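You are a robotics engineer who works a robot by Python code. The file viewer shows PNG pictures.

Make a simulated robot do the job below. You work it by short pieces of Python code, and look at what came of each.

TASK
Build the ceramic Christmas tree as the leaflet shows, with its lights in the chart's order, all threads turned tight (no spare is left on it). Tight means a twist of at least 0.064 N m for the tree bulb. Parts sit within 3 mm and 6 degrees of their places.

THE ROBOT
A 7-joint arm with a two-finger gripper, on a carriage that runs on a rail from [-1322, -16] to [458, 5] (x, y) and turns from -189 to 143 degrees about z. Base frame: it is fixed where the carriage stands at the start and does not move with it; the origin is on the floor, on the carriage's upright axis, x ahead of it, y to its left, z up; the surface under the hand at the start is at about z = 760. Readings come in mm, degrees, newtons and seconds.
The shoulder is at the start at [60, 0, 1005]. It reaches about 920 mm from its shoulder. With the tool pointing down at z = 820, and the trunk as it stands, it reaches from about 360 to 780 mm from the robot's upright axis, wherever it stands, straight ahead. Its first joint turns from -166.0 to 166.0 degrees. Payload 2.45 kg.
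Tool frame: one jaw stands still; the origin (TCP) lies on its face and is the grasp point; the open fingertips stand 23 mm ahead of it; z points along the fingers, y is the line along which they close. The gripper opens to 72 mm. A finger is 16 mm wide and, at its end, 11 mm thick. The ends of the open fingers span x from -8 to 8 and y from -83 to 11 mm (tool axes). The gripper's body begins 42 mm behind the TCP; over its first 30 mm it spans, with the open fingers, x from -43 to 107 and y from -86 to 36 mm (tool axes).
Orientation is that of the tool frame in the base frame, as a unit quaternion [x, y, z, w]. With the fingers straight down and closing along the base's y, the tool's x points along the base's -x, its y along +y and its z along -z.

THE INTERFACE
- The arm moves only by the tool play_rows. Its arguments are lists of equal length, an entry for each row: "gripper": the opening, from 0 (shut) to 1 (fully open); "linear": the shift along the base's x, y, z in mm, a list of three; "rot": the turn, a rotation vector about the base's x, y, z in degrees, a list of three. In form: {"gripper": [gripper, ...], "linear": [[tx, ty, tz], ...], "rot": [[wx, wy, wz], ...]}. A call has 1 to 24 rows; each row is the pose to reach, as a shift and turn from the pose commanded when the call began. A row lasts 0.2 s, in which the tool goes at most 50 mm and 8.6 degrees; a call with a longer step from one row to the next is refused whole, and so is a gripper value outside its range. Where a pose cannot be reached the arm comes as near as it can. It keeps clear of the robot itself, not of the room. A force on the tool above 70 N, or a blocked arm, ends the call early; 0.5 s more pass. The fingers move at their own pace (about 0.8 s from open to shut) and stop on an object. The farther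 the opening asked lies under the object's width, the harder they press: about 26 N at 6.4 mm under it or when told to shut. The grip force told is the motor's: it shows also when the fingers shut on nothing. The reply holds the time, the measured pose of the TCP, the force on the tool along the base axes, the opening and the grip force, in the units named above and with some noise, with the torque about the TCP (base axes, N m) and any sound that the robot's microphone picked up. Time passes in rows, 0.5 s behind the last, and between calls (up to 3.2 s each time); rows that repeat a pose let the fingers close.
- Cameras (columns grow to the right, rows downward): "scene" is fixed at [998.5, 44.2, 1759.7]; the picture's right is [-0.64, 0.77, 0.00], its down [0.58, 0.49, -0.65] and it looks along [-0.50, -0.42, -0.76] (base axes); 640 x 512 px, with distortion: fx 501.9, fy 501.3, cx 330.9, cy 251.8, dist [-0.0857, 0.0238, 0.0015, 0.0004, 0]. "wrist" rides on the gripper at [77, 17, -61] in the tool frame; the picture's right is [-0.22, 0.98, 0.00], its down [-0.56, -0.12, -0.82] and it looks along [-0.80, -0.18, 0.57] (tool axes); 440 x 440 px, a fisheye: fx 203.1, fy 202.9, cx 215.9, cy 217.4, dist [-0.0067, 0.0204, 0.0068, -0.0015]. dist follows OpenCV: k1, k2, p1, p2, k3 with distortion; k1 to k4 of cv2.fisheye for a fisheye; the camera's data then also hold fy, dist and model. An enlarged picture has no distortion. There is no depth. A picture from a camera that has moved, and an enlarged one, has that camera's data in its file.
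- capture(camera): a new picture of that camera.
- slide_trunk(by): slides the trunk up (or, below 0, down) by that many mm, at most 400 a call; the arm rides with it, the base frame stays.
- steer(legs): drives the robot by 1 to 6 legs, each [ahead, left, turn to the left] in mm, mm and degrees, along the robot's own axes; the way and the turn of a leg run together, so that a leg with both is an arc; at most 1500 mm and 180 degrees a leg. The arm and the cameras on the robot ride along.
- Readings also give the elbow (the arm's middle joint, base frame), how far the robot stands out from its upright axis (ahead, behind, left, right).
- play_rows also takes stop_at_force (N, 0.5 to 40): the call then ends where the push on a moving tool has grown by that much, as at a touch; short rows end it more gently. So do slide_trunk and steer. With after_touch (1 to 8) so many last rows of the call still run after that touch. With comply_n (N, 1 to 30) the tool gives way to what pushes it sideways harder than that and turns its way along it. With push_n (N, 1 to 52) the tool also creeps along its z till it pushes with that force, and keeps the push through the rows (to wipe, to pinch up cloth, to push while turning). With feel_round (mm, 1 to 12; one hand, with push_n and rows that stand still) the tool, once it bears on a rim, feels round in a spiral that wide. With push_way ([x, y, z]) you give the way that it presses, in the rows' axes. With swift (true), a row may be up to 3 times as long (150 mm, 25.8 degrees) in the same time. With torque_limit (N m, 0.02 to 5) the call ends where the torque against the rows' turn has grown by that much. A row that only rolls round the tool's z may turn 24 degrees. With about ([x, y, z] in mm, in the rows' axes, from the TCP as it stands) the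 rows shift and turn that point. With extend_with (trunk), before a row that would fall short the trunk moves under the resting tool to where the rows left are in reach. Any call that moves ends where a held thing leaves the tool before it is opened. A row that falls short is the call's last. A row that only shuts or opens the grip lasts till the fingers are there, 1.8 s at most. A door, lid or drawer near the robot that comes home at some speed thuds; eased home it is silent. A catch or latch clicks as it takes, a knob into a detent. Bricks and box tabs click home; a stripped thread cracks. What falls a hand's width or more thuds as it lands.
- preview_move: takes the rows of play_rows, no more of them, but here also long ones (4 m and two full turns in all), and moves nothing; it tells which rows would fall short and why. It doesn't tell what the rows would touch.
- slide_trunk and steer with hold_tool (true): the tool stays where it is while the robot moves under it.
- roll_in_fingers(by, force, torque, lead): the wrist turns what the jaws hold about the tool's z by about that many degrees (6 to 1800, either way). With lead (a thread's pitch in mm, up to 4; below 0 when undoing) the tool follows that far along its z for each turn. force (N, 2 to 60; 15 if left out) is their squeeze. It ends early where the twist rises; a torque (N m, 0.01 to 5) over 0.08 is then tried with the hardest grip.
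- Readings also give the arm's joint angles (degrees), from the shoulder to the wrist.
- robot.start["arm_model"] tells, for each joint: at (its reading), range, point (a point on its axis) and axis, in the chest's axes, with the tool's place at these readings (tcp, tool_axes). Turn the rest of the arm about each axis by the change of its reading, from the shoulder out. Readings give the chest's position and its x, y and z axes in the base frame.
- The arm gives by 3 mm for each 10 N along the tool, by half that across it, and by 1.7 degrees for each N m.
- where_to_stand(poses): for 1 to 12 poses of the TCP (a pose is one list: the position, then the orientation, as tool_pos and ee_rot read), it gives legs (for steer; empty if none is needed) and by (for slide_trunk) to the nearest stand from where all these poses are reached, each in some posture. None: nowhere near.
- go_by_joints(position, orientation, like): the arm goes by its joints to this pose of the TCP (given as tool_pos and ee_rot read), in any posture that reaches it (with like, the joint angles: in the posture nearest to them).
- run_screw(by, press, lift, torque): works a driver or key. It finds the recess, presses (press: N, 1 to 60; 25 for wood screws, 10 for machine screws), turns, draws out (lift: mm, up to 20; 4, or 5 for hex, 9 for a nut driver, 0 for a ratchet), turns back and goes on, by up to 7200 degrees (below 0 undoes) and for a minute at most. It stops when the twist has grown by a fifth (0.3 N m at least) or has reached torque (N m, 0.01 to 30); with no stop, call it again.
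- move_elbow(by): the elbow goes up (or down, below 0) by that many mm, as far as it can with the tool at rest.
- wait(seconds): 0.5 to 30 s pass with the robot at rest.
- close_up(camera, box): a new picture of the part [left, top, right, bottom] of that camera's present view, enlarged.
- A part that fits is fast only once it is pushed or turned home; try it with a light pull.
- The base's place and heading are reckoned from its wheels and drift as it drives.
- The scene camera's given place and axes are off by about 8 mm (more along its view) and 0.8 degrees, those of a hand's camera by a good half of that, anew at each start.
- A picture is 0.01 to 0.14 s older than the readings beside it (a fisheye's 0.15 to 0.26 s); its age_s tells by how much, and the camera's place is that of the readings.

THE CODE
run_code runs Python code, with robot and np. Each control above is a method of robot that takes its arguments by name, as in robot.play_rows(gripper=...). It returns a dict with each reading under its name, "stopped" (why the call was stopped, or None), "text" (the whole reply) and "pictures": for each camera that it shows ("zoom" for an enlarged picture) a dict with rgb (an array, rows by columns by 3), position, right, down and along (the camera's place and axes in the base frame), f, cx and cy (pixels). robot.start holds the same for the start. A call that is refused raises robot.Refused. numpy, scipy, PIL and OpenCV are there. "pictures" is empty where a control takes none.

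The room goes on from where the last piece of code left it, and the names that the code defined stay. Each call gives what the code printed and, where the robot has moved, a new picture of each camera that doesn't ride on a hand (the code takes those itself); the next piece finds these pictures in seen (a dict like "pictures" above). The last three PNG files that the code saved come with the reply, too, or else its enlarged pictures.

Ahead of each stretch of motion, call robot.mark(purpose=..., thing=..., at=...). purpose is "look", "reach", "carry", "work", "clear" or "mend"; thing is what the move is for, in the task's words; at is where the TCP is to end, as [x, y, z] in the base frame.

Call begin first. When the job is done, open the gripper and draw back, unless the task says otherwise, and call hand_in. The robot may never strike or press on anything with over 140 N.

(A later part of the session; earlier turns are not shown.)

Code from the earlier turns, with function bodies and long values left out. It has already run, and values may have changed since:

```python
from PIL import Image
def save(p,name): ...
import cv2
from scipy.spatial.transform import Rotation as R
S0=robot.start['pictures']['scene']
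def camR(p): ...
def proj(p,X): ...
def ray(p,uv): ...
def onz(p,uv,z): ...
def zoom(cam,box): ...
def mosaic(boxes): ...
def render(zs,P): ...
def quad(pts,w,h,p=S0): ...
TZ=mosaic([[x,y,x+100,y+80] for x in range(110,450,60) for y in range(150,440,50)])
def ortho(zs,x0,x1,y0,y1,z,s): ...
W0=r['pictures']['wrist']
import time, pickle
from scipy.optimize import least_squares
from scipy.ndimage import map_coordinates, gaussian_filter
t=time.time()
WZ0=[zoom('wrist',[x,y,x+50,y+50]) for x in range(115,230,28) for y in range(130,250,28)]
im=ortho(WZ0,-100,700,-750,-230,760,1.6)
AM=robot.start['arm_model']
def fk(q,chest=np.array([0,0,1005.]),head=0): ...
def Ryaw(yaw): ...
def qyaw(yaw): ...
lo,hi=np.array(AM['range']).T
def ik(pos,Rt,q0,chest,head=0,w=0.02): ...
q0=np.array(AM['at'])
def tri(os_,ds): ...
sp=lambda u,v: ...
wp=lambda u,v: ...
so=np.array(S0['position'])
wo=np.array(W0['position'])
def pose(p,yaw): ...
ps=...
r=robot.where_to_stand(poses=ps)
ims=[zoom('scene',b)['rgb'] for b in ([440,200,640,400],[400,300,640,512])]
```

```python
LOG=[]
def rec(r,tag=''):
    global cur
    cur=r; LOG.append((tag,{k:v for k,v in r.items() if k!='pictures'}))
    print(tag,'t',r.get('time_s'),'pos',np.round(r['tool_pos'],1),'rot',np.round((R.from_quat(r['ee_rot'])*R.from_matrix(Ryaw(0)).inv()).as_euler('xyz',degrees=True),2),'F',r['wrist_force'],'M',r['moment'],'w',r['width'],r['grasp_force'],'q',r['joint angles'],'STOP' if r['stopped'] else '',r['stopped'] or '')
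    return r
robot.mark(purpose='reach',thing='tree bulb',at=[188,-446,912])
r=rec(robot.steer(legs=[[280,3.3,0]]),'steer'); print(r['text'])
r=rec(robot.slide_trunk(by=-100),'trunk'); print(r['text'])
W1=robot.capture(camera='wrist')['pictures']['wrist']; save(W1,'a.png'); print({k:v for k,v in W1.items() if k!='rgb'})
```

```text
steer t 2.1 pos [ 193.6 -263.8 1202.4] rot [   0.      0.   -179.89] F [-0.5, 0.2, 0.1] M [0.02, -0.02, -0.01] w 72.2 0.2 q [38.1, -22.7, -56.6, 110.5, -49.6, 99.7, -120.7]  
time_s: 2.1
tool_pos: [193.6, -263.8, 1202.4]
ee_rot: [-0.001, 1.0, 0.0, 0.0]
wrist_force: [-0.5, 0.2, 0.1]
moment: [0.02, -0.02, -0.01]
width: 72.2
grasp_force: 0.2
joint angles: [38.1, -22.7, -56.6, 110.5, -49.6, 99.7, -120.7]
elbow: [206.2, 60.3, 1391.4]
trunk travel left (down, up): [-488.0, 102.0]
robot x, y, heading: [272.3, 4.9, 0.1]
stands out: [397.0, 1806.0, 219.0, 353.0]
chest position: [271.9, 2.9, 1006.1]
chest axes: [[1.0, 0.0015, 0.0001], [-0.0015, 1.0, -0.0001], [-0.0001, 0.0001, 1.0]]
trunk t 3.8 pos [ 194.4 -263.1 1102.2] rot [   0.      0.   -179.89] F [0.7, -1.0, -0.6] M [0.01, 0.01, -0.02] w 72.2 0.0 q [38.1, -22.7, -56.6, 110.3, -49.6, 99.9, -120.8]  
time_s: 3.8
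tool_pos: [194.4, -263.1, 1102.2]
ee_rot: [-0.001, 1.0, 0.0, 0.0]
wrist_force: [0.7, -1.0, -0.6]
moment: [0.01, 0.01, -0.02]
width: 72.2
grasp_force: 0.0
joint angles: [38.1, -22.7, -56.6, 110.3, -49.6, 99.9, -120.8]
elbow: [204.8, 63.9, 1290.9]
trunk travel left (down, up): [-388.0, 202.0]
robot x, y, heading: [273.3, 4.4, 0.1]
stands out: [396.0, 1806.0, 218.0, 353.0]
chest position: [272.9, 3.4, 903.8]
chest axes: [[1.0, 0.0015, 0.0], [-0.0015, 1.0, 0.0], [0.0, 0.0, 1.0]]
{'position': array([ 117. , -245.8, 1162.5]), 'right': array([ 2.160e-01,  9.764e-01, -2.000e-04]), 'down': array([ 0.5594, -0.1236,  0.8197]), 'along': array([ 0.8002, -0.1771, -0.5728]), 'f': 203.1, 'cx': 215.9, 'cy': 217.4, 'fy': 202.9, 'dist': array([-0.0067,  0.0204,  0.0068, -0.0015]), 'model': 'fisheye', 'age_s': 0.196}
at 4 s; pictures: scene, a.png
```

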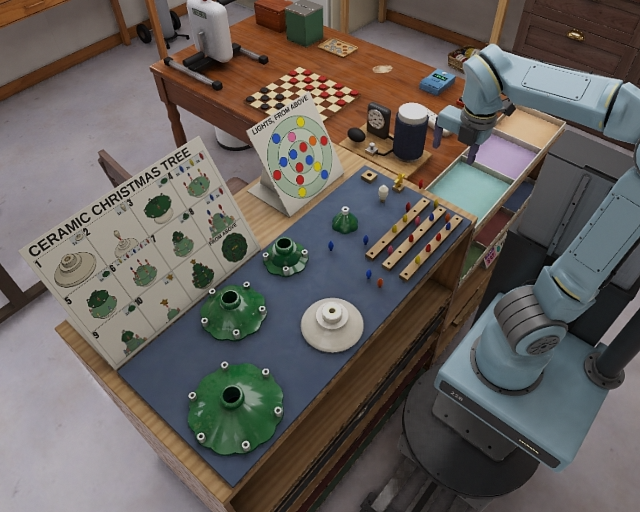

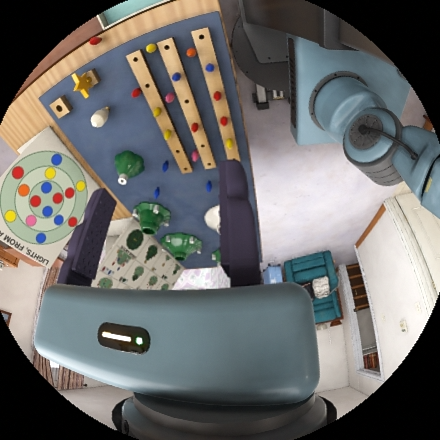

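```python
def wmosaic(x0,x1,y0,y1,s=70,st=42):
    return [zoom('wrist',[x,y,x+s,y+s]) for x in range(x0,x1-s+st,st) for y in range(y0,y1-s+st,st)]
WZ1=wmosaic(40,260,20,270)
print(len(WZ1),[round(z['f']) for z in WZ1])
im=ortho(WZ1,60,760,-600,-220,869,2.2); Image.fromarray(im).save('a.png')
im=ortho(TZ,60,760,-600,-220,869,2.2); Image.fromarray(im).save('b.png')
```

```text
30 [299, 474, 583, 677, 728, 654, 249, 632, 800, 903, 955, 878, 521, 741, 958, 1098, 1142, 1076, 596, 828, 1041, 1194, 1236, 1163, 577, 806, 1021, 1178, 1221, 1146]
at 4 s; pictures: a.png, b.png
```

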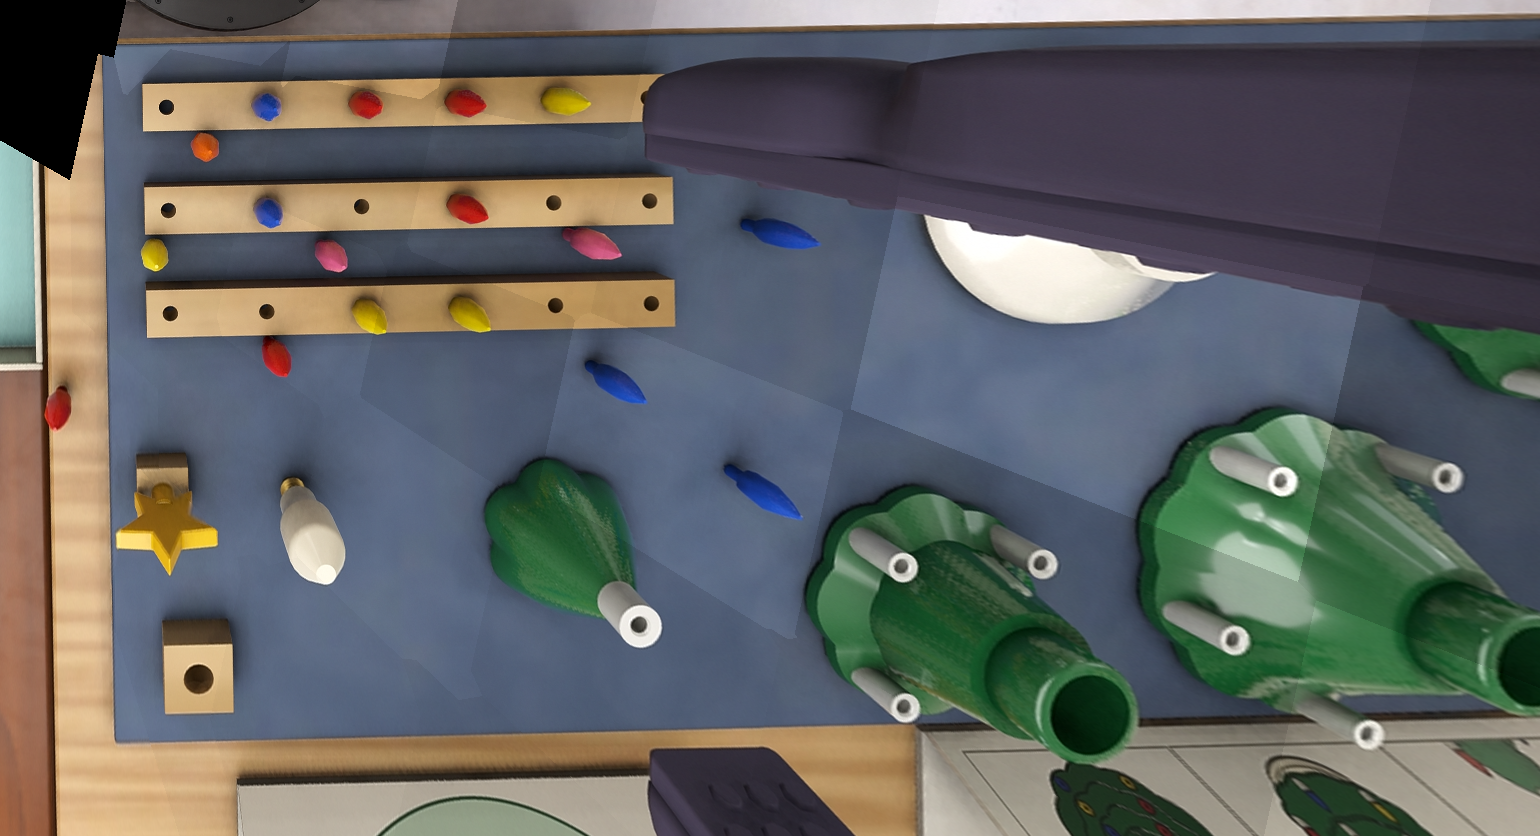

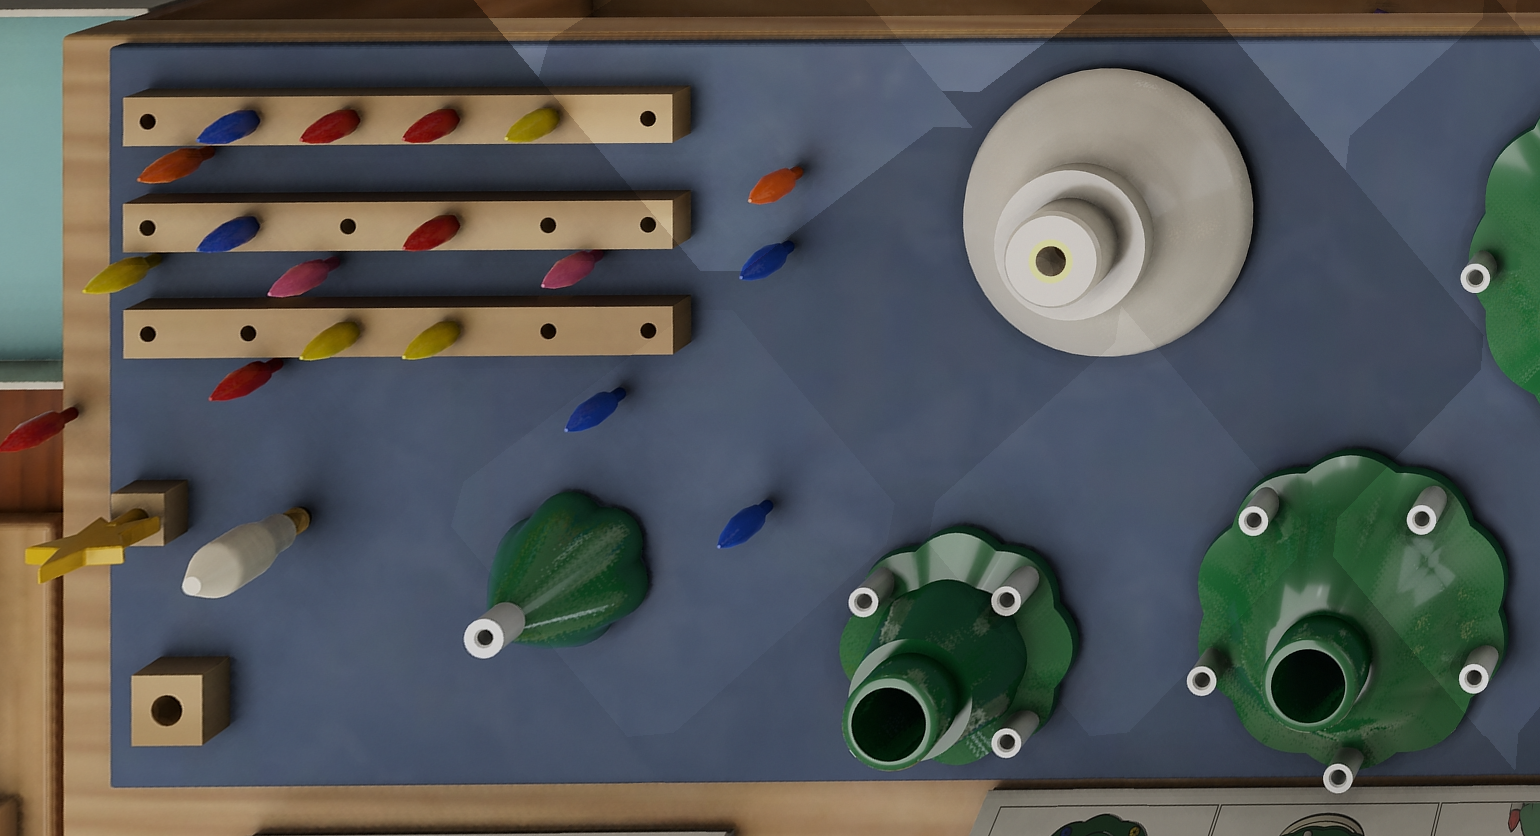

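```python
lib=r'''
VIEWS={}; OBS={}; FEAT={}; CAL={'scene':np.zeros(6),'wrist':np.zeros(6)}; VN={}
'''
exec(lib)
az=np.radians(12.5); pt=np.radians(35)
MR=np.array([[-np.sin(az),np.cos(az),0],[-np.sin(pt)*np.cos(az),-np.sin(pt)*np.sin(az),-np.cos(pt)],[-np.cos(pt)*np.cos(az),-np.cos(pt)*np.sin(az),np.sin(pt)]])
MP=np.array([77.1,17.1,-60.4])
def orthon(M):
    u,_,vt=np.linalg.svd(M); return u@vt
def addview(name,kind,p,zs,r=None):
    v=dict(kind=kind,pos=np.array(p['position'],float),Rc=orthon(camR(p)),zs=list(zs),pic=p)
    if kind=='wrist':
        Rt=v['Rc'].T@MR; tp=v['pos']-Rt@MP
        v['camtool']=(tp.copy(),Rt.copy())
        if r is not None:
            v['read']=(np.array(r['tool_pos']),R.from_quat(r['ee_rot']).as_matrix())
            tp=(tp+v['read'][0])/2
            Rt=orthon(Rt+0.6*v['read'][1])
        v['tp']=tp; v['Rt']=Rt
    VIEWS[name]=v; VN[name]=np.zeros(6); return v
def toolpose(name,vn=None):
    v=VIEWS[name]; n=VN[name] if vn is None else vn
    return v['tp']+n[:3], R.from_rotvec(np.radians(n[3:])).as_matrix()@v['Rt']
def mount(cal=None):
    c=CAL['wrist'] if cal is None else cal
    return MP+c[:3], MR@R.from_rotvec(np.radians(c[3:])).as_matrix().T
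def campose(name,cal=None,vn=None):
    v=VIEWS[name]
    if v['kind']=='scene':
        c=CAL['scene'] if cal is None else cal
        return v['pos']+c[:3], v['Rc']@R.from_rotvec(np.radians(c[3:])).as_matrix().T
    tp,Rt=toolpose(name,vn); mp,mr=mount(cal)
    return tp+Rt@mp, mr@Rt.T
def corr(z,name):
    o,Rc=campose(name); d=dict(z); d.update(position=o,right=Rc[0],down=Rc[1],along=Rc[2]); return d
def czs(name): return [corr(z,name) for z in VIEWS[name]['zs']]
def bestz(name,X):
    best=None;bs=-1e9
    for z in czs(name):
        if (np.asarray(X)-z['position'])@z['along']<=0: continue
        u,v=proj(z,X)[0]; H,W=z['rgb'].shape[:2]; m=min(u,v,W-1-u,H-1-v)
        if m>bs: bs=m;best=z
    return best,bs
def samp(z,P,img=None):
    uv=proj(z,P.reshape(-1,3))
    if img is None: img=np.asarray(z['rgb']).astype(np.float32)
    if img.ndim==2: return map_coordinates(img,[uv[:,1],uv[:,0]],order=1,mode='nearest').reshape(P.shape[:-1])
    return np.stack([map_coordinates(img[...,k],[uv[:,1],uv[:,0]],order=1,mode='nearest') for k in range(3)],-1).reshape(P.shape[:-1]+(3,))
DBG=[]
def fitcircle(name,X,r0,pol,search=2.0,band=0.9,z=None,chan='min',label=''):
    X=np.array(X,float)
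    if z is None:
        z,m=bestz(name,X)
        if z is None or m<5: return None
    rgb=np.asarray(z['rgb']).astype(np.float32)
    g=rgb.min(2) if chan=='min' else rgb.mean(2)
    g=gaussian_filter(g,0.6)
    an=np.linspace(0,2*np.pi,72,endpoint=False); U=np.c_[np.cos(an),np.sin(an),0*an]
    pxmm=np.linalg.norm(X-z['position'])/z['f']; dl=max(0.35,0.9*pxmm)
    st=max(0.3,search/20); gx=np.arange(-search,search+1e-6,st); G=np.array([[a,b,0] for a in gx for b in gx])
    sc=pol*(samp(z,X+G[:,None]+U[None,::2]*(r0+dl*1.3),g)-samp(z,X+G[:,None]+U[None,::2]*(r0-dl*1.3),g))
    sc=(np.sign(sc)*np.sqrt(np.abs(sc))).mean(1); c=X+G[np.argmax(sc)]; r=r0
    for it in range(3):
        rs=r+np.linspace(-band,band,41)
        e=pol*(samp(z,c+U[:,None]*(rs+dl)[None,:,None],g)-samp(z,c+U[:,None]*(rs-dl)[None,:,None],g))
        k=e.argmax(1); w=e.max(1); ee=np.clip(e-0.7*w[:,None],0,None)*(np.abs(np.arange(41)[None]-k[:,None])<12)
        re=(ee*rs).sum(1)/np.maximum(ee.sum(1),1e-6)
        ok=(k>0)&(k<40)&(w>max(4,0.2*np.percentile(w,80)))
        if ok.sum()<18: return None
        pts=c[:2]+U[ok,:2]*re[ok,None]
        s=least_squares(lambda p:np.linalg.norm(pts-p[:2],axis=1)-p[2],[c[0],c[1],r],loss='cauchy',f_scale=0.12)
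        c=np.array([s.x[0],s.x[1],X[2]]); r=s.x[2]
    res=np.abs(s.fun); q=(res<0.25).sum()/72
    h=r0*1.7+1; xs=np.linspace(-h,h,120); A,B=np.meshgrid(xs,-xs)
    im=samp(z,c+np.stack([A,B,0*A],-1)).astype(np.uint8).copy()
    for a in an[::3]: cv2.circle(im,(int(round(59.5+r*np.cos(a)/h*59.5)),int(round(59.5-r*np.sin(a)/h*59.5))),1,(255,0,255),-1)
    cv2.putText(im,f'{name} {label}',(1,11),0,0.38,(255,255,0),1); cv2.putText(im,f'r{r:.2f} q{q:.2f}',(1,116),0,0.38,(255,255,0),1); DBG.append(im)
    return dict(c=c,r=r,q=q,ray=camR(z)@((c-z['position'])/np.linalg.norm(c-z['position'])),ratio=r/(z['position'][2]-c[2]),px=pxmm,dist=np.linalg.norm(c-z['position']))
def sheet(fn='a.png',n=12):
    global DBG
    if not DBG: return
    ims=DBG+[np.zeros_like(DBG[0])]*((-len(DBG))%n)
    Image.fromarray(np.vstack([np.hstack(ims[i:i+n]) for i in range(0,len(ims),n)])).save(fn); DBG=[]
addview('S','scene',S0,TZ); addview('W1','wrist',W1,WZ1,cur)
op=lambda u,v:np.array([60+u/2.2,-220-v/2.2,869])
seeds={'h00':((148,121),(166,107)),'h05':((648,118),None),'h10':((148,228),(168,210)),'h12':((348,226),(361,206)),'h14':((548,225),(553,203)),'h15':((648,225),(650,201)),
'h20':((148,334),(170,313)),'h21':((248,333),(267,311)),'h24':((548,331),(555,305)),'h25':((648,330),(651,303)),'blk':((166,710),(198,679)),
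'top':((484,638),(639,625)),'t3a':((863,600),(902,566)),'t3b':((1006,600),(1042,563)),'t3c':((1006,742),(905,707)),
't2a':((1253,519),(1282,480)),'t2b':((1421,519),(1447,477)),'t2c':((1201,680),(1233,639)),'t2d':((1338,778),(1369,733)),'t2e':((1473,678),None),'t3n':((889,724),(1089,714))}
seeds['t3d']=(None,(905,707)); seeds['t3c']=((1006,742),None)
KIND={}
def kind(f):
    if f in KIND: return KIND[f]
    if f[0]=='h': return (3.3,1,'mean')
    if f=='blk': return (6.6,1,'mean')
    if f=='top': return (8.2,-1,'min')
    if f=='bh': return (6.4,1,'mean')
    if f[2]=='n': return (16,1,'mean')
    return (6.3,-1,'min')
o1=campose('W1')[0]
for f,(a,b) in seeds.items():
    if a and b: X,e=tri([so,o1],[op(*a)-so,op(*b)-o1])
    else:
        zz=869 if f[0]=='h' else 877; o=so if a else o1; d=op(*(a or b))-o; X=o+d*(zz-o[2])/d[2]
    FEAT[f]=X
    for nm,uv,o in (('S',a,so),('W1',b,o1)):
        if uv is None: continue
        d=op(*uv)-o; Xv=o+d*(X[2]-o[2])/d[2]; r0,pol,ch=kind(f)
        m=fitcircle(nm,Xv,r0,pol,chan=ch,label=f)
        if m: OBS[(nm,f)]=m
    print(f,X.round(1))
sheet()
```

```text
h00 [ 135.4 -269.9  877.7]
h05 [ 354.5 -273.6  869. ]
h10 [ 136.3 -316.5  878. ]
h12 [ 223.1 -316.4  874.2]
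h14 [ 311.3 -316.4  871.3]
h15 [ 356.1 -316.2  870.5]
h20 [ 137.  -363.2  877.7]
h21 [ 180.5 -363.3  876. ]
h24 [ 312.3 -363.4  871.4]
h25 [ 356.8 -363.2  870.4]
blk [ 148.3 -530.2  876.6]
top [ 318.7 -475.4  911.9]
t3a [ 461.7 -478.1  879.4]
t3b [ 525.3 -478.   878.6]
t3c [ 521.6 -551.9  877. ]
t2a [ 634.9 -442.3  877.2]
t2b [ 710.1 -441.8  876.8]
t2c [ 612.7 -513.6  877.8]
t2d [ 674.5 -556.7  877.8]
t2e [ 732. -523.  877.]
t3n [ 494.6 -510.2  913.5]
t3d [ 461.7 -533.3  877. ]
at 4 s; pictures: a.png
```

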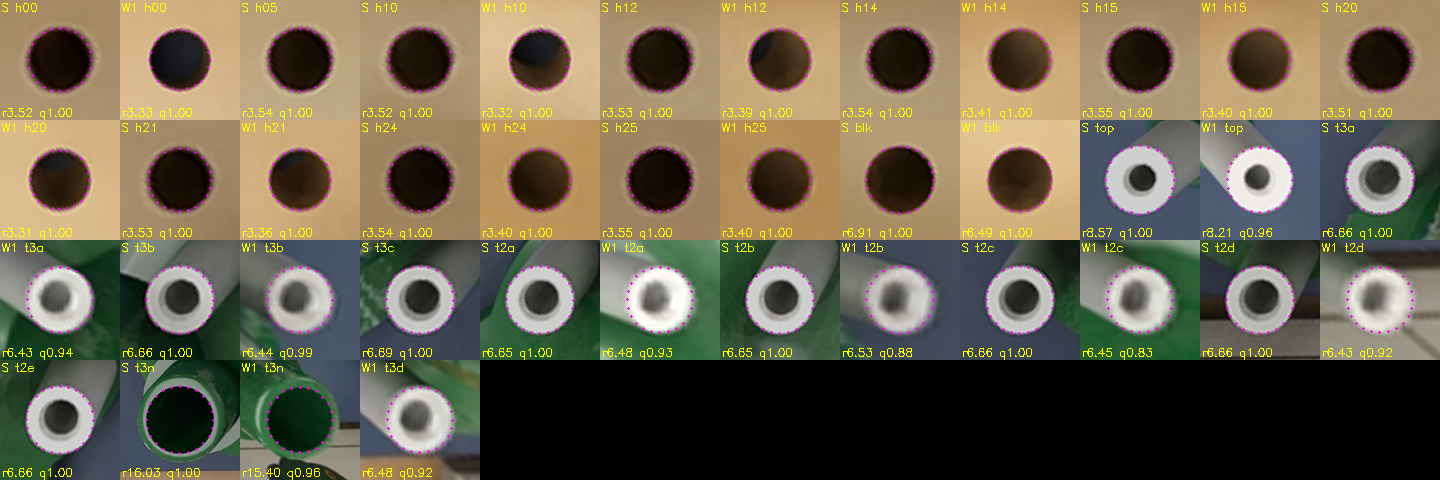

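```python
GROUPS={'h':[f for f in FEAT if f[0]=='h']}
VSIG={}
def ba(verbose=True,extra=None):
    from scipy.sparse import lil_matrix
    fs=sorted({f for (v,f) in OBS}); vs=sorted({v for (v,f) in OBS if VIEWS[v]['kind']=='wrist'})
    x0=np.r_[CAL['scene'],CAL['wrist'],np.concatenate([VN[v] for v in vs]),np.concatenate([FEAT[f] for f in fs])]
    F0=np.array([FEAT[f] for f in fs]); fi={f:i for i,f in enumerate(fs)}
    byv={}
    for (v,f),m in OBS.items(): byv.setdefault(v,[]).append((f,m))
    pre={v:(np.array([fi[f] for f,m in l]),np.array([m['ray'] for f,m in l]),np.array([m.get('sig',0.04+0.2*m['px']) for f,m in l])) for v,l in byv.items()}
    gs=[[fi[f] for f in g if f in fi] for g in GROUPS.values()]
    def un(x): return x[:6],x[6:12],{v:x[12+6*i:18+6*i] for i,v in enumerate(vs)},x[12+6*len(vs):].reshape(-1,3)
    def fun(x,det=False):
        cs,cw,vn,F=un(x); out=[]; D={}
        for v,(ix,rays,sg) in pre.items():
            o,Rc=campose(v,cs if VIEWS[v]['kind']=='scene' else cw,vn.get(v))
            e=np.cross((F[ix]-o)@Rc.T,rays); D[v]=np.linalg.norm(e,axis=1); out.append((e/sg[:,None]).ravel())
        if det: return D
        out+=[cs/np.array([10,10,10,.8,.8,.8]),cw/np.array([3,3,3,.4,.4,.4])]
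        out+=[vn[v]/VSIG.get(v,np.array([.3,.3,.3,.06,.06,.06])) for v in vs]
        out+=[(F[g,2]-F[g,2].mean())/0.05 for g in gs if len(g)>1]
        out.append(((F-F0)/200).ravel())
        if extra: out.append(extra(cw,F,fi))
        return np.concatenate(out)
    s=least_squares(fun,x0,loss='soft_l1',f_scale=2.0,x_scale='jac')
    cs,cw,vn,F=un(s.x); CAL['scene']=cs.copy(); CAL['wrist']=cw.copy()
    for v in vs: VN[v]=vn[v].copy()
    for f in fs: FEAT[f]=F[fi[f]].copy()
    sd=np.sqrt(np.diag(np.linalg.inv(s.jac.T@s.jac)))
    if verbose:
        print('scene',cs.round(2),sd[:6].round(2)); print('wrist',cw.round(2),sd[6:12].round(2))
        D=fun(s.x,True)
        for v in D: print(' ',v,len(D[v]),'rms',np.sqrt((D[v]**2).mean()).round(2),'max',D[v].max().round(2),byv[v][D[v].argmax()][0],VN[v].round(2))
    return s
GROUPS['t3']=['t3a','t3b','t3c','t3d']; GROUPS['t2']=['t2a','t2b','t2c','t2d','t2e']
s=ba()
for f in FEAT: print(f,FEAT[f].round(1),[ (v,round(OBS[(v,f)]['ratio']*(campose(v)[0][2]-FEAT[f][2]),2)) for v in VIEWS if (v,f) in OBS])
o0,o1=campose('S')[0],campose('W1')[0]
def fixray(name,P):
    v=VIEWS[name]; d=v['Rc']@(P-v['pos']); return campose(name)[1].T@d
Xb,e=tri([o0,o1],[fixray('S',op(191,586)),fixray('W1',op(326,574))]); print('bulbtop',Xb,e)
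```

```text
scene [-1.92  9.97 -2.63  0.08 -0.45  0.51] [8.45 6.74 6.3  0.09 0.09 0.36]
wrist [-0.14 -0.81 -0.28  0.08 -0.29  0.4 ] [2.96 2.97 2.91 0.11 0.09 0.36]
  S 21 rms 0.03 max 0.07 h12 [0. 0. 0. 0. 0. 0.]
  W1 19 rms 0.04 max 0.1 t2b [ 0.   -0.01  0.   -0.   -0.01 -0.01]
h00 [ 137.6 -270.6  861.8] [('S', np.float64(3.58)), ('W1', np.float64(3.52))]
h05 [ 363.  -267.9  861.8] [('S', np.float64(3.56))]
h10 [ 138.1 -318.8  861.8] [('S', np.float64(3.57)), ('W1', np.float64(3.51))]
h12 [ 228.3 -317.6  861.8] [('S', np.float64(3.57)), ('W1', np.float64(3.54))]
h14 [ 318.5 -316.6  861.8] [('S', np.float64(3.57)), ('W1', np.float64(3.52))]
h15 [ 363.5 -316.   861.8] [('S', np.float64(3.58)), ('W1', np.float64(3.51))]
h20 [ 138.7 -366.9  861.8] [('S', np.float64(3.56)), ('W1', np.float64(3.5))]
h21 [ 183.8 -366.3  861.8] [('S', np.float64(3.58)), ('W1', np.float64(3.53))]
h24 [ 319.  -364.6  861.8] [('S', np.float64(3.57)), ('W1', np.float64(3.51))]
h25 [ 364.1 -364.1  861.8] [('S', np.float64(3.58)), ('W1', np.float64(3.51))]
blk [ 150.6 -536.1  863.6] [('S', np.float64(6.99)), ('W1', np.float64(6.79))]
top [ 324.5 -477.8  903.9] [('S', np.float64(8.62)), ('W1', np.float64(8.48))]
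t3a [ 468.9 -480.4  872.6] [('S', np.float64(6.69)), ('W1', np.float64(6.59))]
t3b [ 532.7 -479.6  872.6] [('S', np.float64(6.69)), ('W1', np.float64(6.58))]
t3c [ 533.4 -543.4  872.6] [('S', np.float64(6.7))]
t2a [ 642.9 -443.3  872.4] [('S', np.float64(6.67)), ('W1', np.float64(6.59))]
t2b [ 718.4 -442.4  872.4] [('S', np.float64(6.67)), ('W1', np.float64(6.63))]
t2c [ 620.5 -515.3  872.4] [('S', np.float64(6.68)), ('W1', np.float64(6.58))]
t2d [ 682.  -558.8  872.4] [('S', np.float64(6.68)), ('W1', np.float64(6.56))]
t2e [ 742.5 -513.8  872.4] [('S', np.float64(6.67))]
t3n [ 501.2 -511.9  907.7] [('S', np.float64(16.09)), ('W1', np.float64(15.77))]
t3d [ 469.8 -544.   872.6] [('W1', np.float64(6.59))]
bulbtop [ 198.07264547 -456.2547169   903.09627144] [np.float64(0.06183526236587948), np.float64(0.06183526236600226)]
at 4 s; pictures: none, as the robot has not moved
```

```python
def yawof(Rt): return np.degrees(np.arctan2(Rt[1,0],Rt[0,0]))
CMD=dict(p=np.array([194.1,-263.3,1102.3]),yaw=180.12,g=1.0)
def path(wps,v=220.,w=38.,blend=30.,acc=450.,hold=0,start=None,nmax=24):
    # wps: (pos,yaw,grip_mm or None[,vmax]) ; returns list of (pos,yaw,grip fraction)
    st=start or CMD
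    P=[np.r_[st['p'],st['yaw'],st['g']]]; V=[]
    for wp in wps:
        g=P[-1][4] if wp[2] is None else min(1,wp[2]/72.2)
        P.append(np.r_[np.asarray(wp[0],float),P[-1][3] if wp[1] is None else wp[1],g]); V.append(wp[3] if len(wp)>3 else v)
    L=lambda a,b:max(np.linalg.norm(b[:3]-a[:3]),abs(b[3]-a[3])*v/w,1e-3)
    pts=[P[0]]; vl=[V[0]]
    for i in range(1,len(P)):
        a=pts[-1]; b=P[i]
        if i<len(P)-1:
            bl=blend[i-1] if hasattr(blend,'__len__') else blend
            l1=np.linalg.norm(b[:3]-P[i-1][:3])+1e-6; l2=np.linalg.norm(P[i+1][:3]-b[:3])+1e-6
            p0=b+(P[i-1]-b)*min(bl/l1,0.5); p2=b+(P[i+1]-b)*min(bl/l2,0.5)
            for t in np.linspace(0,1,40)[1:]: pts.append(a+(p0-a)*t); vl.append(V[i-1])
            for t in np.linspace(0,1,20)[1:]: pts.append((1-t)**2*p0+2*t*(1-t)*b+t*t*p2); vl.append(V[i-1]*(1-t)+V[i]*t)
        else:
            for t in np.linspace(0,1,40)[1:]: pts.append(a+(b-a)*t); vl.append(V[i-1])
    pts=np.array(pts); vl=np.array(vl,float)
    ds=np.array([L(pts[i],pts[i+1]) for i in range(len(pts)-1)])
    vl[0]=min(vl[0],25); vl[-1]=min(vl[-1],12)
    for i in range(1,len(vl)): vl[i]=min(vl[i],np.sqrt(vl[i-1]**2+2*acc*ds[i-1]))
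    for i in range(len(vl)-2,-1,-1): vl[i]=min(vl[i],np.sqrt(vl[i+1]**2+2*acc*0.7*ds[i]))
    T=np.r_[0,np.cumsum(ds/((vl[1:]+vl[:-1])/2))]
    n=max(1,int(np.ceil(T[-1]/0.2))); ts=np.linspace(0,T[-1],n+1)[1:]
    rows=np.stack([np.interp(ts,T,pts[:,k]) for k in range(5)],1)
    return np.vstack([rows]+[rows[-1:]]*hold)
def args(rows):
    return dict(gripper=[float(np.clip(r[4],0,1)) for r in rows],linear=[[float(x) for x in r[:3]-CMD['p']] for r in rows],rot=[[0.,0.,float(r[3]-CMD['yaw'])] for r in rows])
def play(rows,tag='',**kw):
    rows=np.array(rows,float)
    for i in range(0,len(rows),24):
        ch=rows[i:i+24]; r=robot.play_rows(**args(ch),**kw)
        CMD.update(p=ch[-1,:3].copy(),yaw=ch[-1,3],g=ch[-1,4]); rec(r,tag)
        print('   cmd',CMD['p'].round(1),round(CMD['yaw'],1),'err',(np.array(r['tool_pos'])-CMD['p']).round(1))
        if r['stopped']: break
    return r
def preview(rows):
    rows=np.array(rows); idx=np.unique(np.linspace(0,len(rows)-1,min(24,len(rows))).round().astype(int))
    r=robot.preview_move(**args(rows[idx])); print(len(rows),'rows;',r['text']); return r
def tcp_for(C,yaw,off):  # object centre at tool y=-off
    return np.asarray(C,float)+Ryaw(yaw)[:,1]*off
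T=tcp_for([198.1,-456.3,958],120,17)
rows=path([(T+[0,12,45],126,38),(T,120,34,120)],blend=45)
preview(rows); print(rows.round(1))
```

```text
11 rows; every row is in reach
[[ 1.9490e+02 -2.7080e+02  1.0980e+03  1.7780e+02  1.0000e+00]
 [ 1.9670e+02 -2.8760e+02  1.0883e+03  1.7250e+02  9.0000e-01]
 [ 1.9930e+02 -3.1110e+02  1.0748e+03  1.6510e+02  9.0000e-01]
 [ 2.0190e+02 -3.3480e+02  1.0612e+03  1.5770e+02  8.0000e-01]
 [ 2.0440e+02 -3.5840e+02  1.0475e+03  1.5030e+02  7.0000e-01]
 [ 2.0700e+02 -3.8210e+02  1.0339e+03  1.4280e+02  7.0000e-01]
 [ 2.0950e+02 -4.0550e+02  1.0202e+03  1.3550e+02  6.0000e-01]
 [ 2.1160e+02 -4.2550e+02  1.0050e+03  1.2900e+02  6.0000e-01]
 [ 2.1280e+02 -4.4000e+02  9.8560e+02  1.2380e+02  5.0000e-01]
 [ 2.1280e+02 -4.4560e+02  9.6610e+02  1.2110e+02  5.0000e-01]
 [ 2.1280e+02 -4.4780e+02  9.5800e+02  1.2000e+02  5.0000e-01]]
at 4 s; pictures: scene
```

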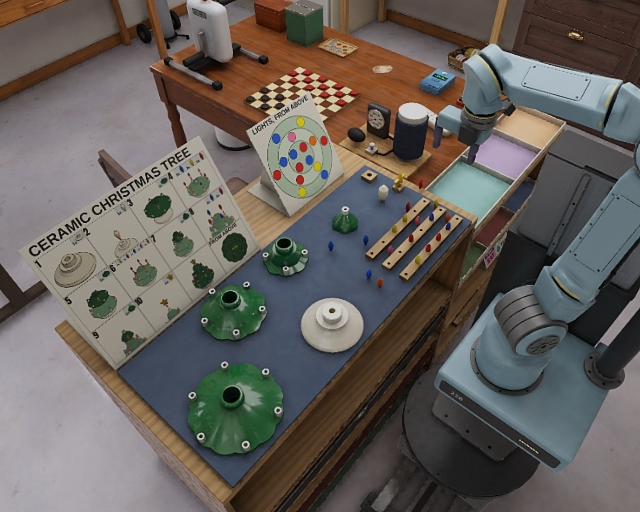

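```python
np.set_printoptions(suppress=True,linewidth=170)
play(rows,'prebulb')
def wview(name,targets=(),box=None):
    p=robot.capture(camera='wrist')['pictures']['wrist']
    v=addview(name,'wrist',p,[],cur); 
    if box: v['zs']+=wmosaic(*box)
    print(name,'camtool',v['camtool'][0].round(1),round(yawof(v['camtool'][1]),2),'read',v['read'][0],round(yawof(v['read'][1]),2))
    return p
p=wview('W2'); Image.fromarray(p['rgb']).resize((880,880),Image.LANCZOS).save('a.png')
for i in range(3): print(robot.capture(camera='wrist')['pictures']['wrist']['position'])
```

```text
prebulb t 7.0 pos [ 213.1 -447.5  957.4] rot [ -0.04  -0.16 119.74] F [-0.6, -0.1, 0.5] M [-0.03, 0.02, 0.0] w 33.5 0.1 q [57.2, 37.3, -72.6, 102.0, 14.0, 83.0, -104.1]  
   cmd [ 212.8 -447.8  958. ] 120.0 err [ 0.3  0.3 -0.6]
W2 camtool [ 212.8 -447.9  956.2] 119.56 read [ 213.1 -447.5  957.4] 119.74
[ 189.6 -372.6 1016.8]
[ 189.6 -372.6 1016.8]
[ 189.6 -372.6 1016.8]
at 7 s; pictures: scene, a.png
```

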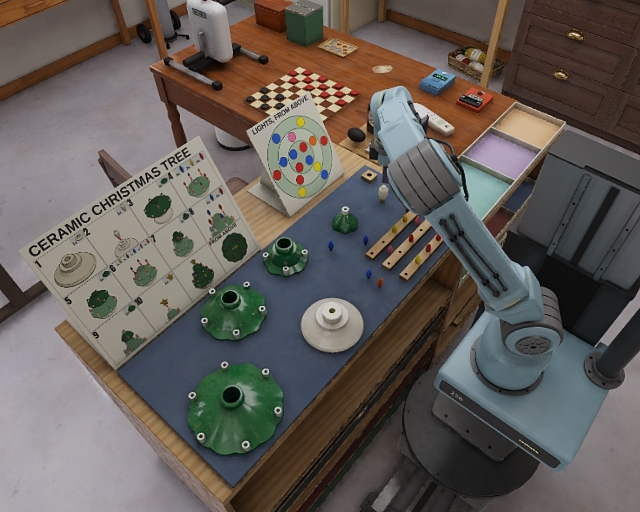

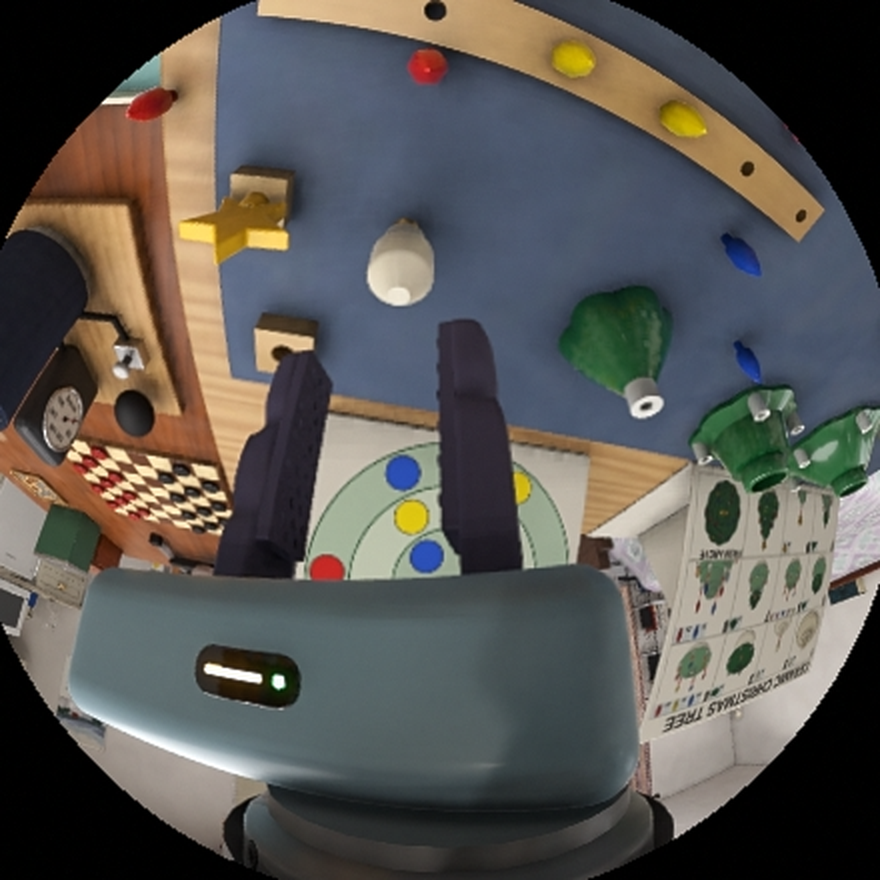

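```python
def zoom_at(name,X,half=36):
    v=VIEWS[name]; uv=proj(corr(v['pic'],name),X)[0]
    H,W=v['pic']['rgb'].shape[:2]; hx=half*W/H
    cx=np.clip(uv[0],hx,W-hx); cy=np.clip(uv[1],half,H-half)
    z=zoom(v['kind'],[cx-hx,cy-half,cx+hx,cy+half]); v['zs'].append(z); return corr(z,name)
def inview(name,X):
    v=VIEWS[name]; uv=proj(corr(v['pic'],name),X)[0]
    if v['kind']=='scene': return 5<uv[0]<635 and 5<uv[1]<507
    return np.hypot(uv[0]-216,uv[1]-217)<228 and 3<uv[0]<436 and 3<uv[1]<283
def measure(name,feats,search=2.0,qmin=0.6,new=True):
    for f in feats:
        if not inview(name,FEAT[f]): continue
        r0,pol,ch=kind(f); z=None
        if new:
            d=np.linalg.norm(FEAT[f]-campose(name)[0]); half=max(30 if VIEWS[name]['kind']=='wrist' else 40,VIEWS[name]['pic']['f']*(r0*1.4+search)/d)
            try: z=zoom_at(name,FEAT[f],half)
            except robot.Refused as e: print(f,e); continue
        m=fitcircle(name,FEAT[f],r0,pol,search=search,chan=ch,label=f,z=z)
        if m and m['q']>qmin and abs(m['r']-r0)<0.5+0.02*r0: OBS[(name,f)]=m; print(f,(m['c']-FEAT[f])[:2].round(2),round(m['r'],2),round(m['q'],2),end=' | ')
        else: print(f,'X',end=' | ')
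    print()
_k=kind
def kind(f):
    if f in KIND: return KIND[f]
    if f[0]=='h': return (3.5,1,'mean')
    if f=='blk': return (6.9,1,'mean')
    if f=='top': return (8.5,-1,'min')
    if f=='bh': return (6.8,1,'mean')
    if f[2]=='n': return (15.9,1,'mean')
    return (6.6,-1,'min')
FEAT['bt']=Xb.copy(); KIND['bt']=(3.9,-1,'min')
measure('S',['bt'],new=False); measure('W1',['bt'],new=False)
measure('W2',['h21','h24','h25','top','t3a','t3b','t3d','bt','t2a','t2c'],search=5)
sheet()
zb=zoom_at('W2',Xb-[0,0,20],45); zf=zoom('wrist',[190,140,280,230]); zg=zoom('wrist',[100,150,190,240])
Image.fromarray(np.hstack([zb['rgb'],zf['rgb'],zg['rgb']])).save('b.png')
s=ba(); print(FEAT['bt'],FEAT['h21'])
```

```text
bt [-0.01  0.09] 4.03 0.86 | 
bt [-0.21  0.02] 4.04 0.68 | 
h21 [3.57 3.02] 3.59 1.0 | h24 [5.17 3.13] 3.54 1.0 | h25 [5.59 3.21] 3.49 1.0 | top [5.95 1.33] 8.65 0.97 | t3a X | t3b X | t3d [7.54 0.85] 6.71 0.94 | bt [3.74 1.51] 4.08 0.74 | t2a X | t2c X | 
scene [-9.54  6.57 -7.85  0.09 -0.48  0.69] [4.15 5.57 4.38 0.09 0.08 0.32]
wrist [-3.23 -3.47 -0.64  0.09 -0.31  0.26] [0.89 0.82 2.92 0.08 0.07 0.32]
  S 22 rms 0.03 max 0.07 h12 [0. 0. 0. 0. 0. 0.]
  W1 20 rms 0.04 max 0.09 t2b [ 0.04 -0.    0.08 -0.02 -0.01  0.02]
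  W2 6 rms 0.04 max 0.09 h25 [-0.03 -0.01 -0.07  0.01 -0.01 -0.02]
[ 200.84973256 -456.58471651  906.39856194] [ 186.61006474 -367.58283083  865.66567238]
at 7 s; pictures: a.png, b.png
```

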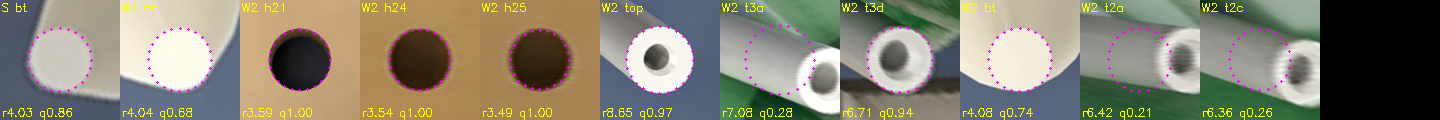

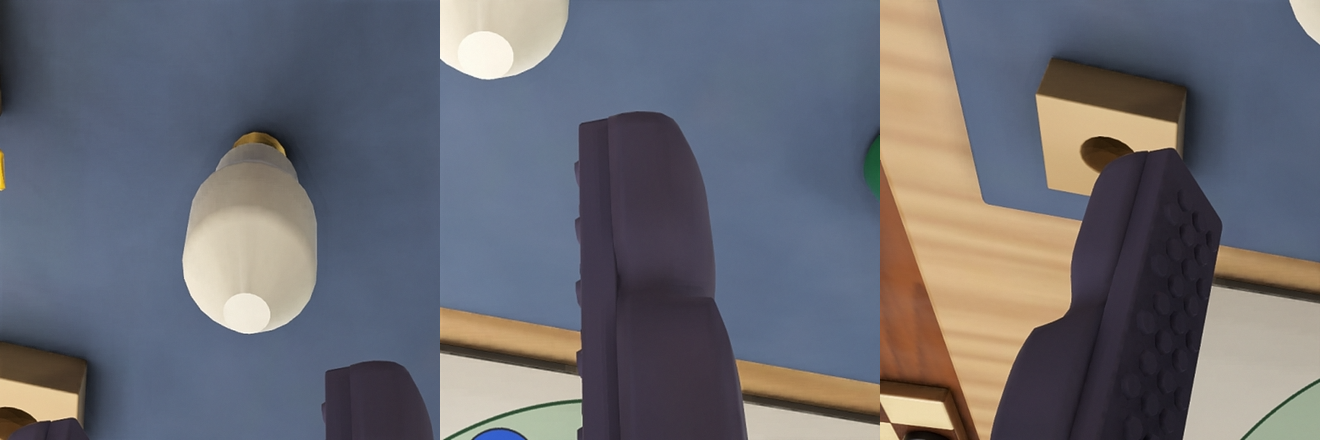

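```python
def t2w(name,P):
    tp,Rt=toolpose(name); return tp+np.atleast_2d(np.asarray(P,float))@Rt.T
def w2t(name,P):
    tp,Rt=toolpose(name); return (np.asarray(P,float)-tp)@Rt
def draw(z,lines,s=2,col=(0,255,0)):
    im=cv2.resize(np.asarray(z['rgb']).astype(np.uint8),None,fx=s,fy=s,interpolation=cv2.INTER_CUBIC)
    for L in lines:
        uv=(proj(z,L)+0.5)*s-0.5
        cv2.polylines(im,[np.round(uv*16).astype(np.int32)],False,col,1,cv2.LINE_AA,4)
    return im
def fingerlines(name,w):
    out=[]
    for y in (0,-w):
        out.append(t2w(name,[[8,y,-20],[8,y,23],[-8,y,23],[-8,y,-20]]))
    out.append(t2w(name,[[8,0,23],[8,11,23],[8,11,0]])); out.append(t2w(name,[[8,-w,23],[8,-w-11,23],[8,-w-11,0]]))
    return out
measure('W2',['t3a','t3b','t2a','t2c'],search=2); s=ba(); DBG=[]
def bright(z,g=0.55):
    d=dict(z); d['rgb']=(255*(np.asarray(z['rgb'])/255.)**g).astype(np.uint8); return d
zf2=zoom('wrist',[200,150,275,225]); zg2=zoom('wrist',[115,165,190,240])
Image.fromarray(np.hstack([draw(bright(corr(z,'W2')),fingerlines('W2',33.7)) for z in (zg2,zf2)])).save('a.png')
```

```text
t3a [0.31 0.07] 6.59 0.96 | t3b [0.2  0.14] 6.59 0.99 | t2a [0.6  0.24] 6.69 0.88 | t2c [ 0.44 -0.  ] 6.65 0.81 | 
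scene [-9.14  6.91 -7.4   0.08 -0.49  0.69] [4.03 5.57 4.24 0.09 0.08 0.32]
wrist [-3.22 -3.33 -0.63  0.1  -0.33  0.27] [0.89 0.78 2.92 0.07 0.07 0.32]
  S 22 rms 0.03 max 0.06 h12 [0. 0. 0. 0. 0. 0.]
  W1 20 rms 0.05 max 0.09 t2a [ 0.04  0.    0.07 -0.01 -0.    0.03]
  W2 10 rms 0.06 max 0.12 t2a [-0.03 -0.01 -0.06  0.   -0.01 -0.04]
at 7 s; pictures: a.png
```

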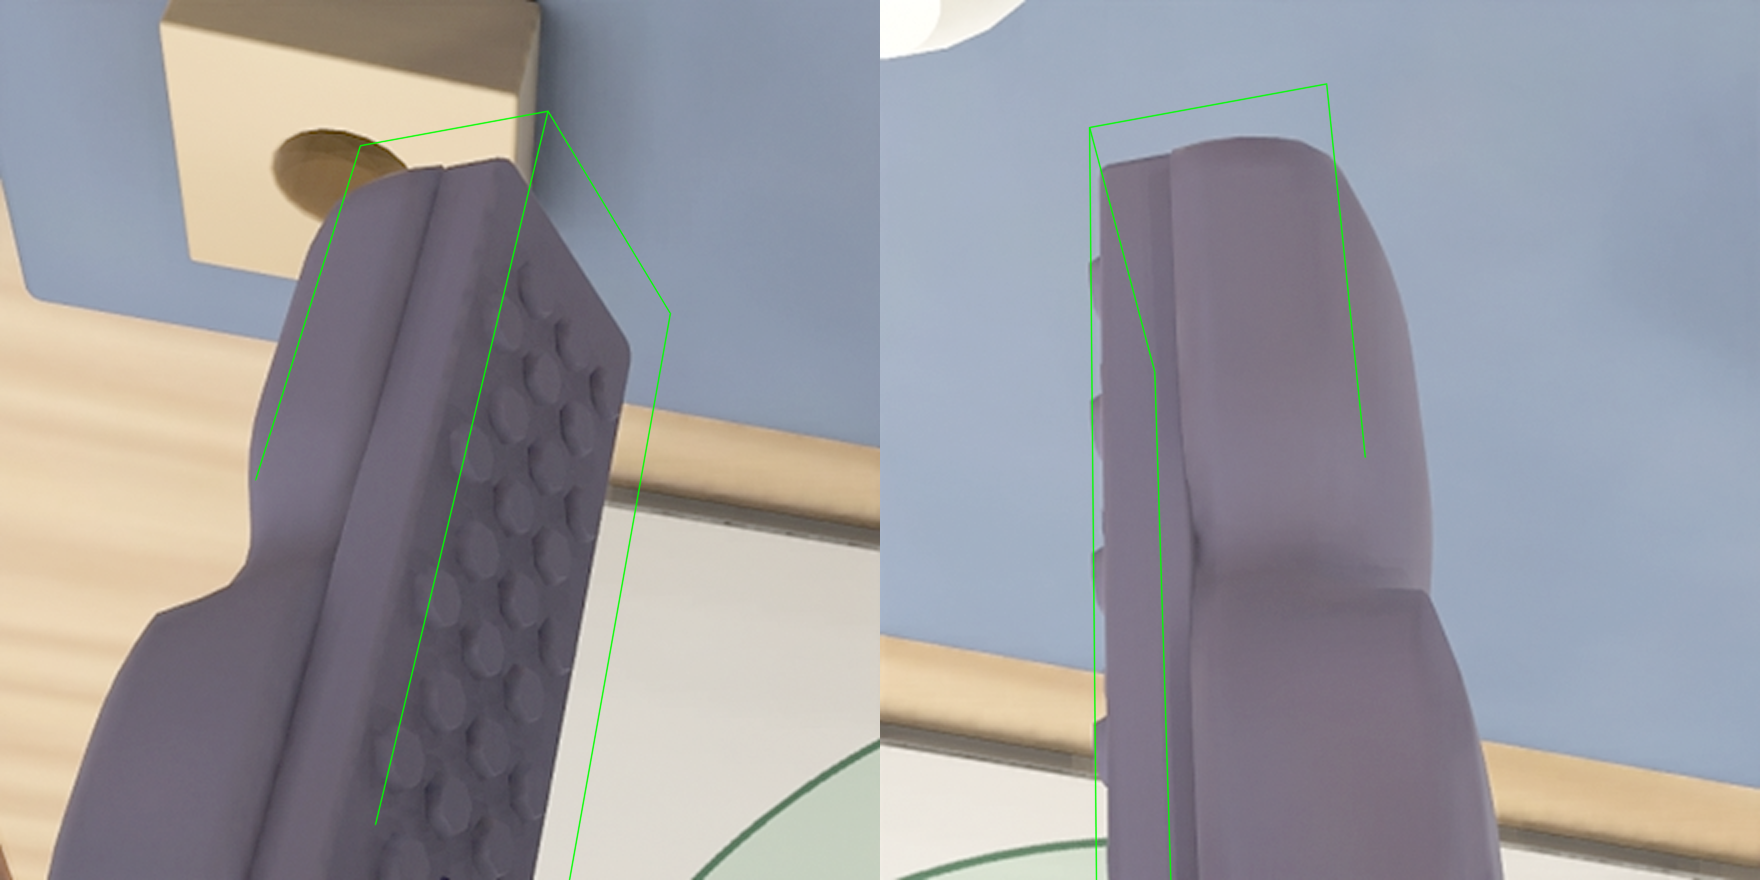

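```python
def camray(z,uv):
    return (ray(z,uv)@orthon(camR(z)).T)[0]
h=lambda u,v:[(u+0.5)/2-0.5,(v+0.5)/2-0.5]
FING=[([8,-33.7-0.7,23],camray(zg2,h(510,156))),([-8,-33.7-0.7,23],camray(zg2,h(633,345))),([8,0.6,23],camray(zf2,h(221,165)))]
FLINE=[camray(zf2,h(210,265)),camray(zf2,h(213,725))]
def extra(cw,F=None,fi=None):
    mp,mr=mount(cw); out=[]
    for P,rc in FING: out+=list(np.cross(mr@(np.array(P)-mp),rc)/0.5)
    for rc in FLINE:
        d=mr.T@rc; out.append((mp+d*(6-mp[0])/d[0])[1]/0.3)
    return np.array(out)
s=ba(extra=extra); print(extra(CAL['wrist']).round(2)); print(FEAT['bt'],FEAT['h21'])
im1=np.hstack([draw(bright(corr(z,'W2')),fingerlines('W2',33.7)) for z in (zg2,zf2)]); Image.fromarray(im1).resize((1100,550)).save('a.png')
def vplane(name,X,hw,z0,z1,s=10,z=None):
    # picture on the upright plane through X that faces the camera
    z=z or bestz(name,np.r_[X[:2],(z0+z1)/2])[0]; d=X[:2]-z['position'][:2]; d/=np.linalg.norm(d); t=np.array([d[1],-d[0],0])
    A,B=np.meshgrid(np.arange(-hw,hw,1/s),np.arange(z1,z0,-1/s))
    im=samp(z,np.r_[X[:2],0]+A[...,None]*t+B[...,None]*np.array([0,0,1.])).astype(np.uint8).copy()
    for zz in range(int(np.ceil(z0/5))*5,int(z1),5):
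        y=int((z1-zz)*s); cv2.line(im,(0,y),(12,y),(0,255,255),1); cv2.putText(im,str(zz),(14,y+4),0,0.4,(0,255,255),1)
    for a in range(-int(hw//5)*5,int(hw),5): cv2.line(im,(int((a+hw)*s),0),(int((a+hw)*s),20 if a==0 else 8),(0,255,255),1)
    return im
Image.fromarray(np.hstack([vplane(n,FEAT['bt'],22,840,920) for n in ('S','W1','W2')])).save('b.png')
```

```text
scene [-8.09  8.65 -9.04  0.08 -0.5   0.76] [3.69 3.18 2.69 0.09 0.07 0.22]
wrist [-3.41 -2.94  2.39  0.12 -0.33  0.21] [0.71 0.24 0.77 0.07 0.07 0.22]
  S 22 rms 0.03 max 0.06 h12 [0. 0. 0. 0. 0. 0.]
  W1 20 rms 0.05 max 0.1 t2a [ 0.03 -0.08  0.14 -0.02  0.    0.03]
  W2 10 rms 0.06 max 0.11 t2a [-0.02  0.07 -0.13  0.   -0.02 -0.04]
[-0.59 -0.55 -0.3   0.67 -1.1   0.02  0.07  0.8   0.22  0.19  0.06]
[ 201.49073451 -456.66455271  903.04359338] [ 187.13309595 -367.47373692  862.21684157]
at 7 s; pictures: a.png, b.png
```

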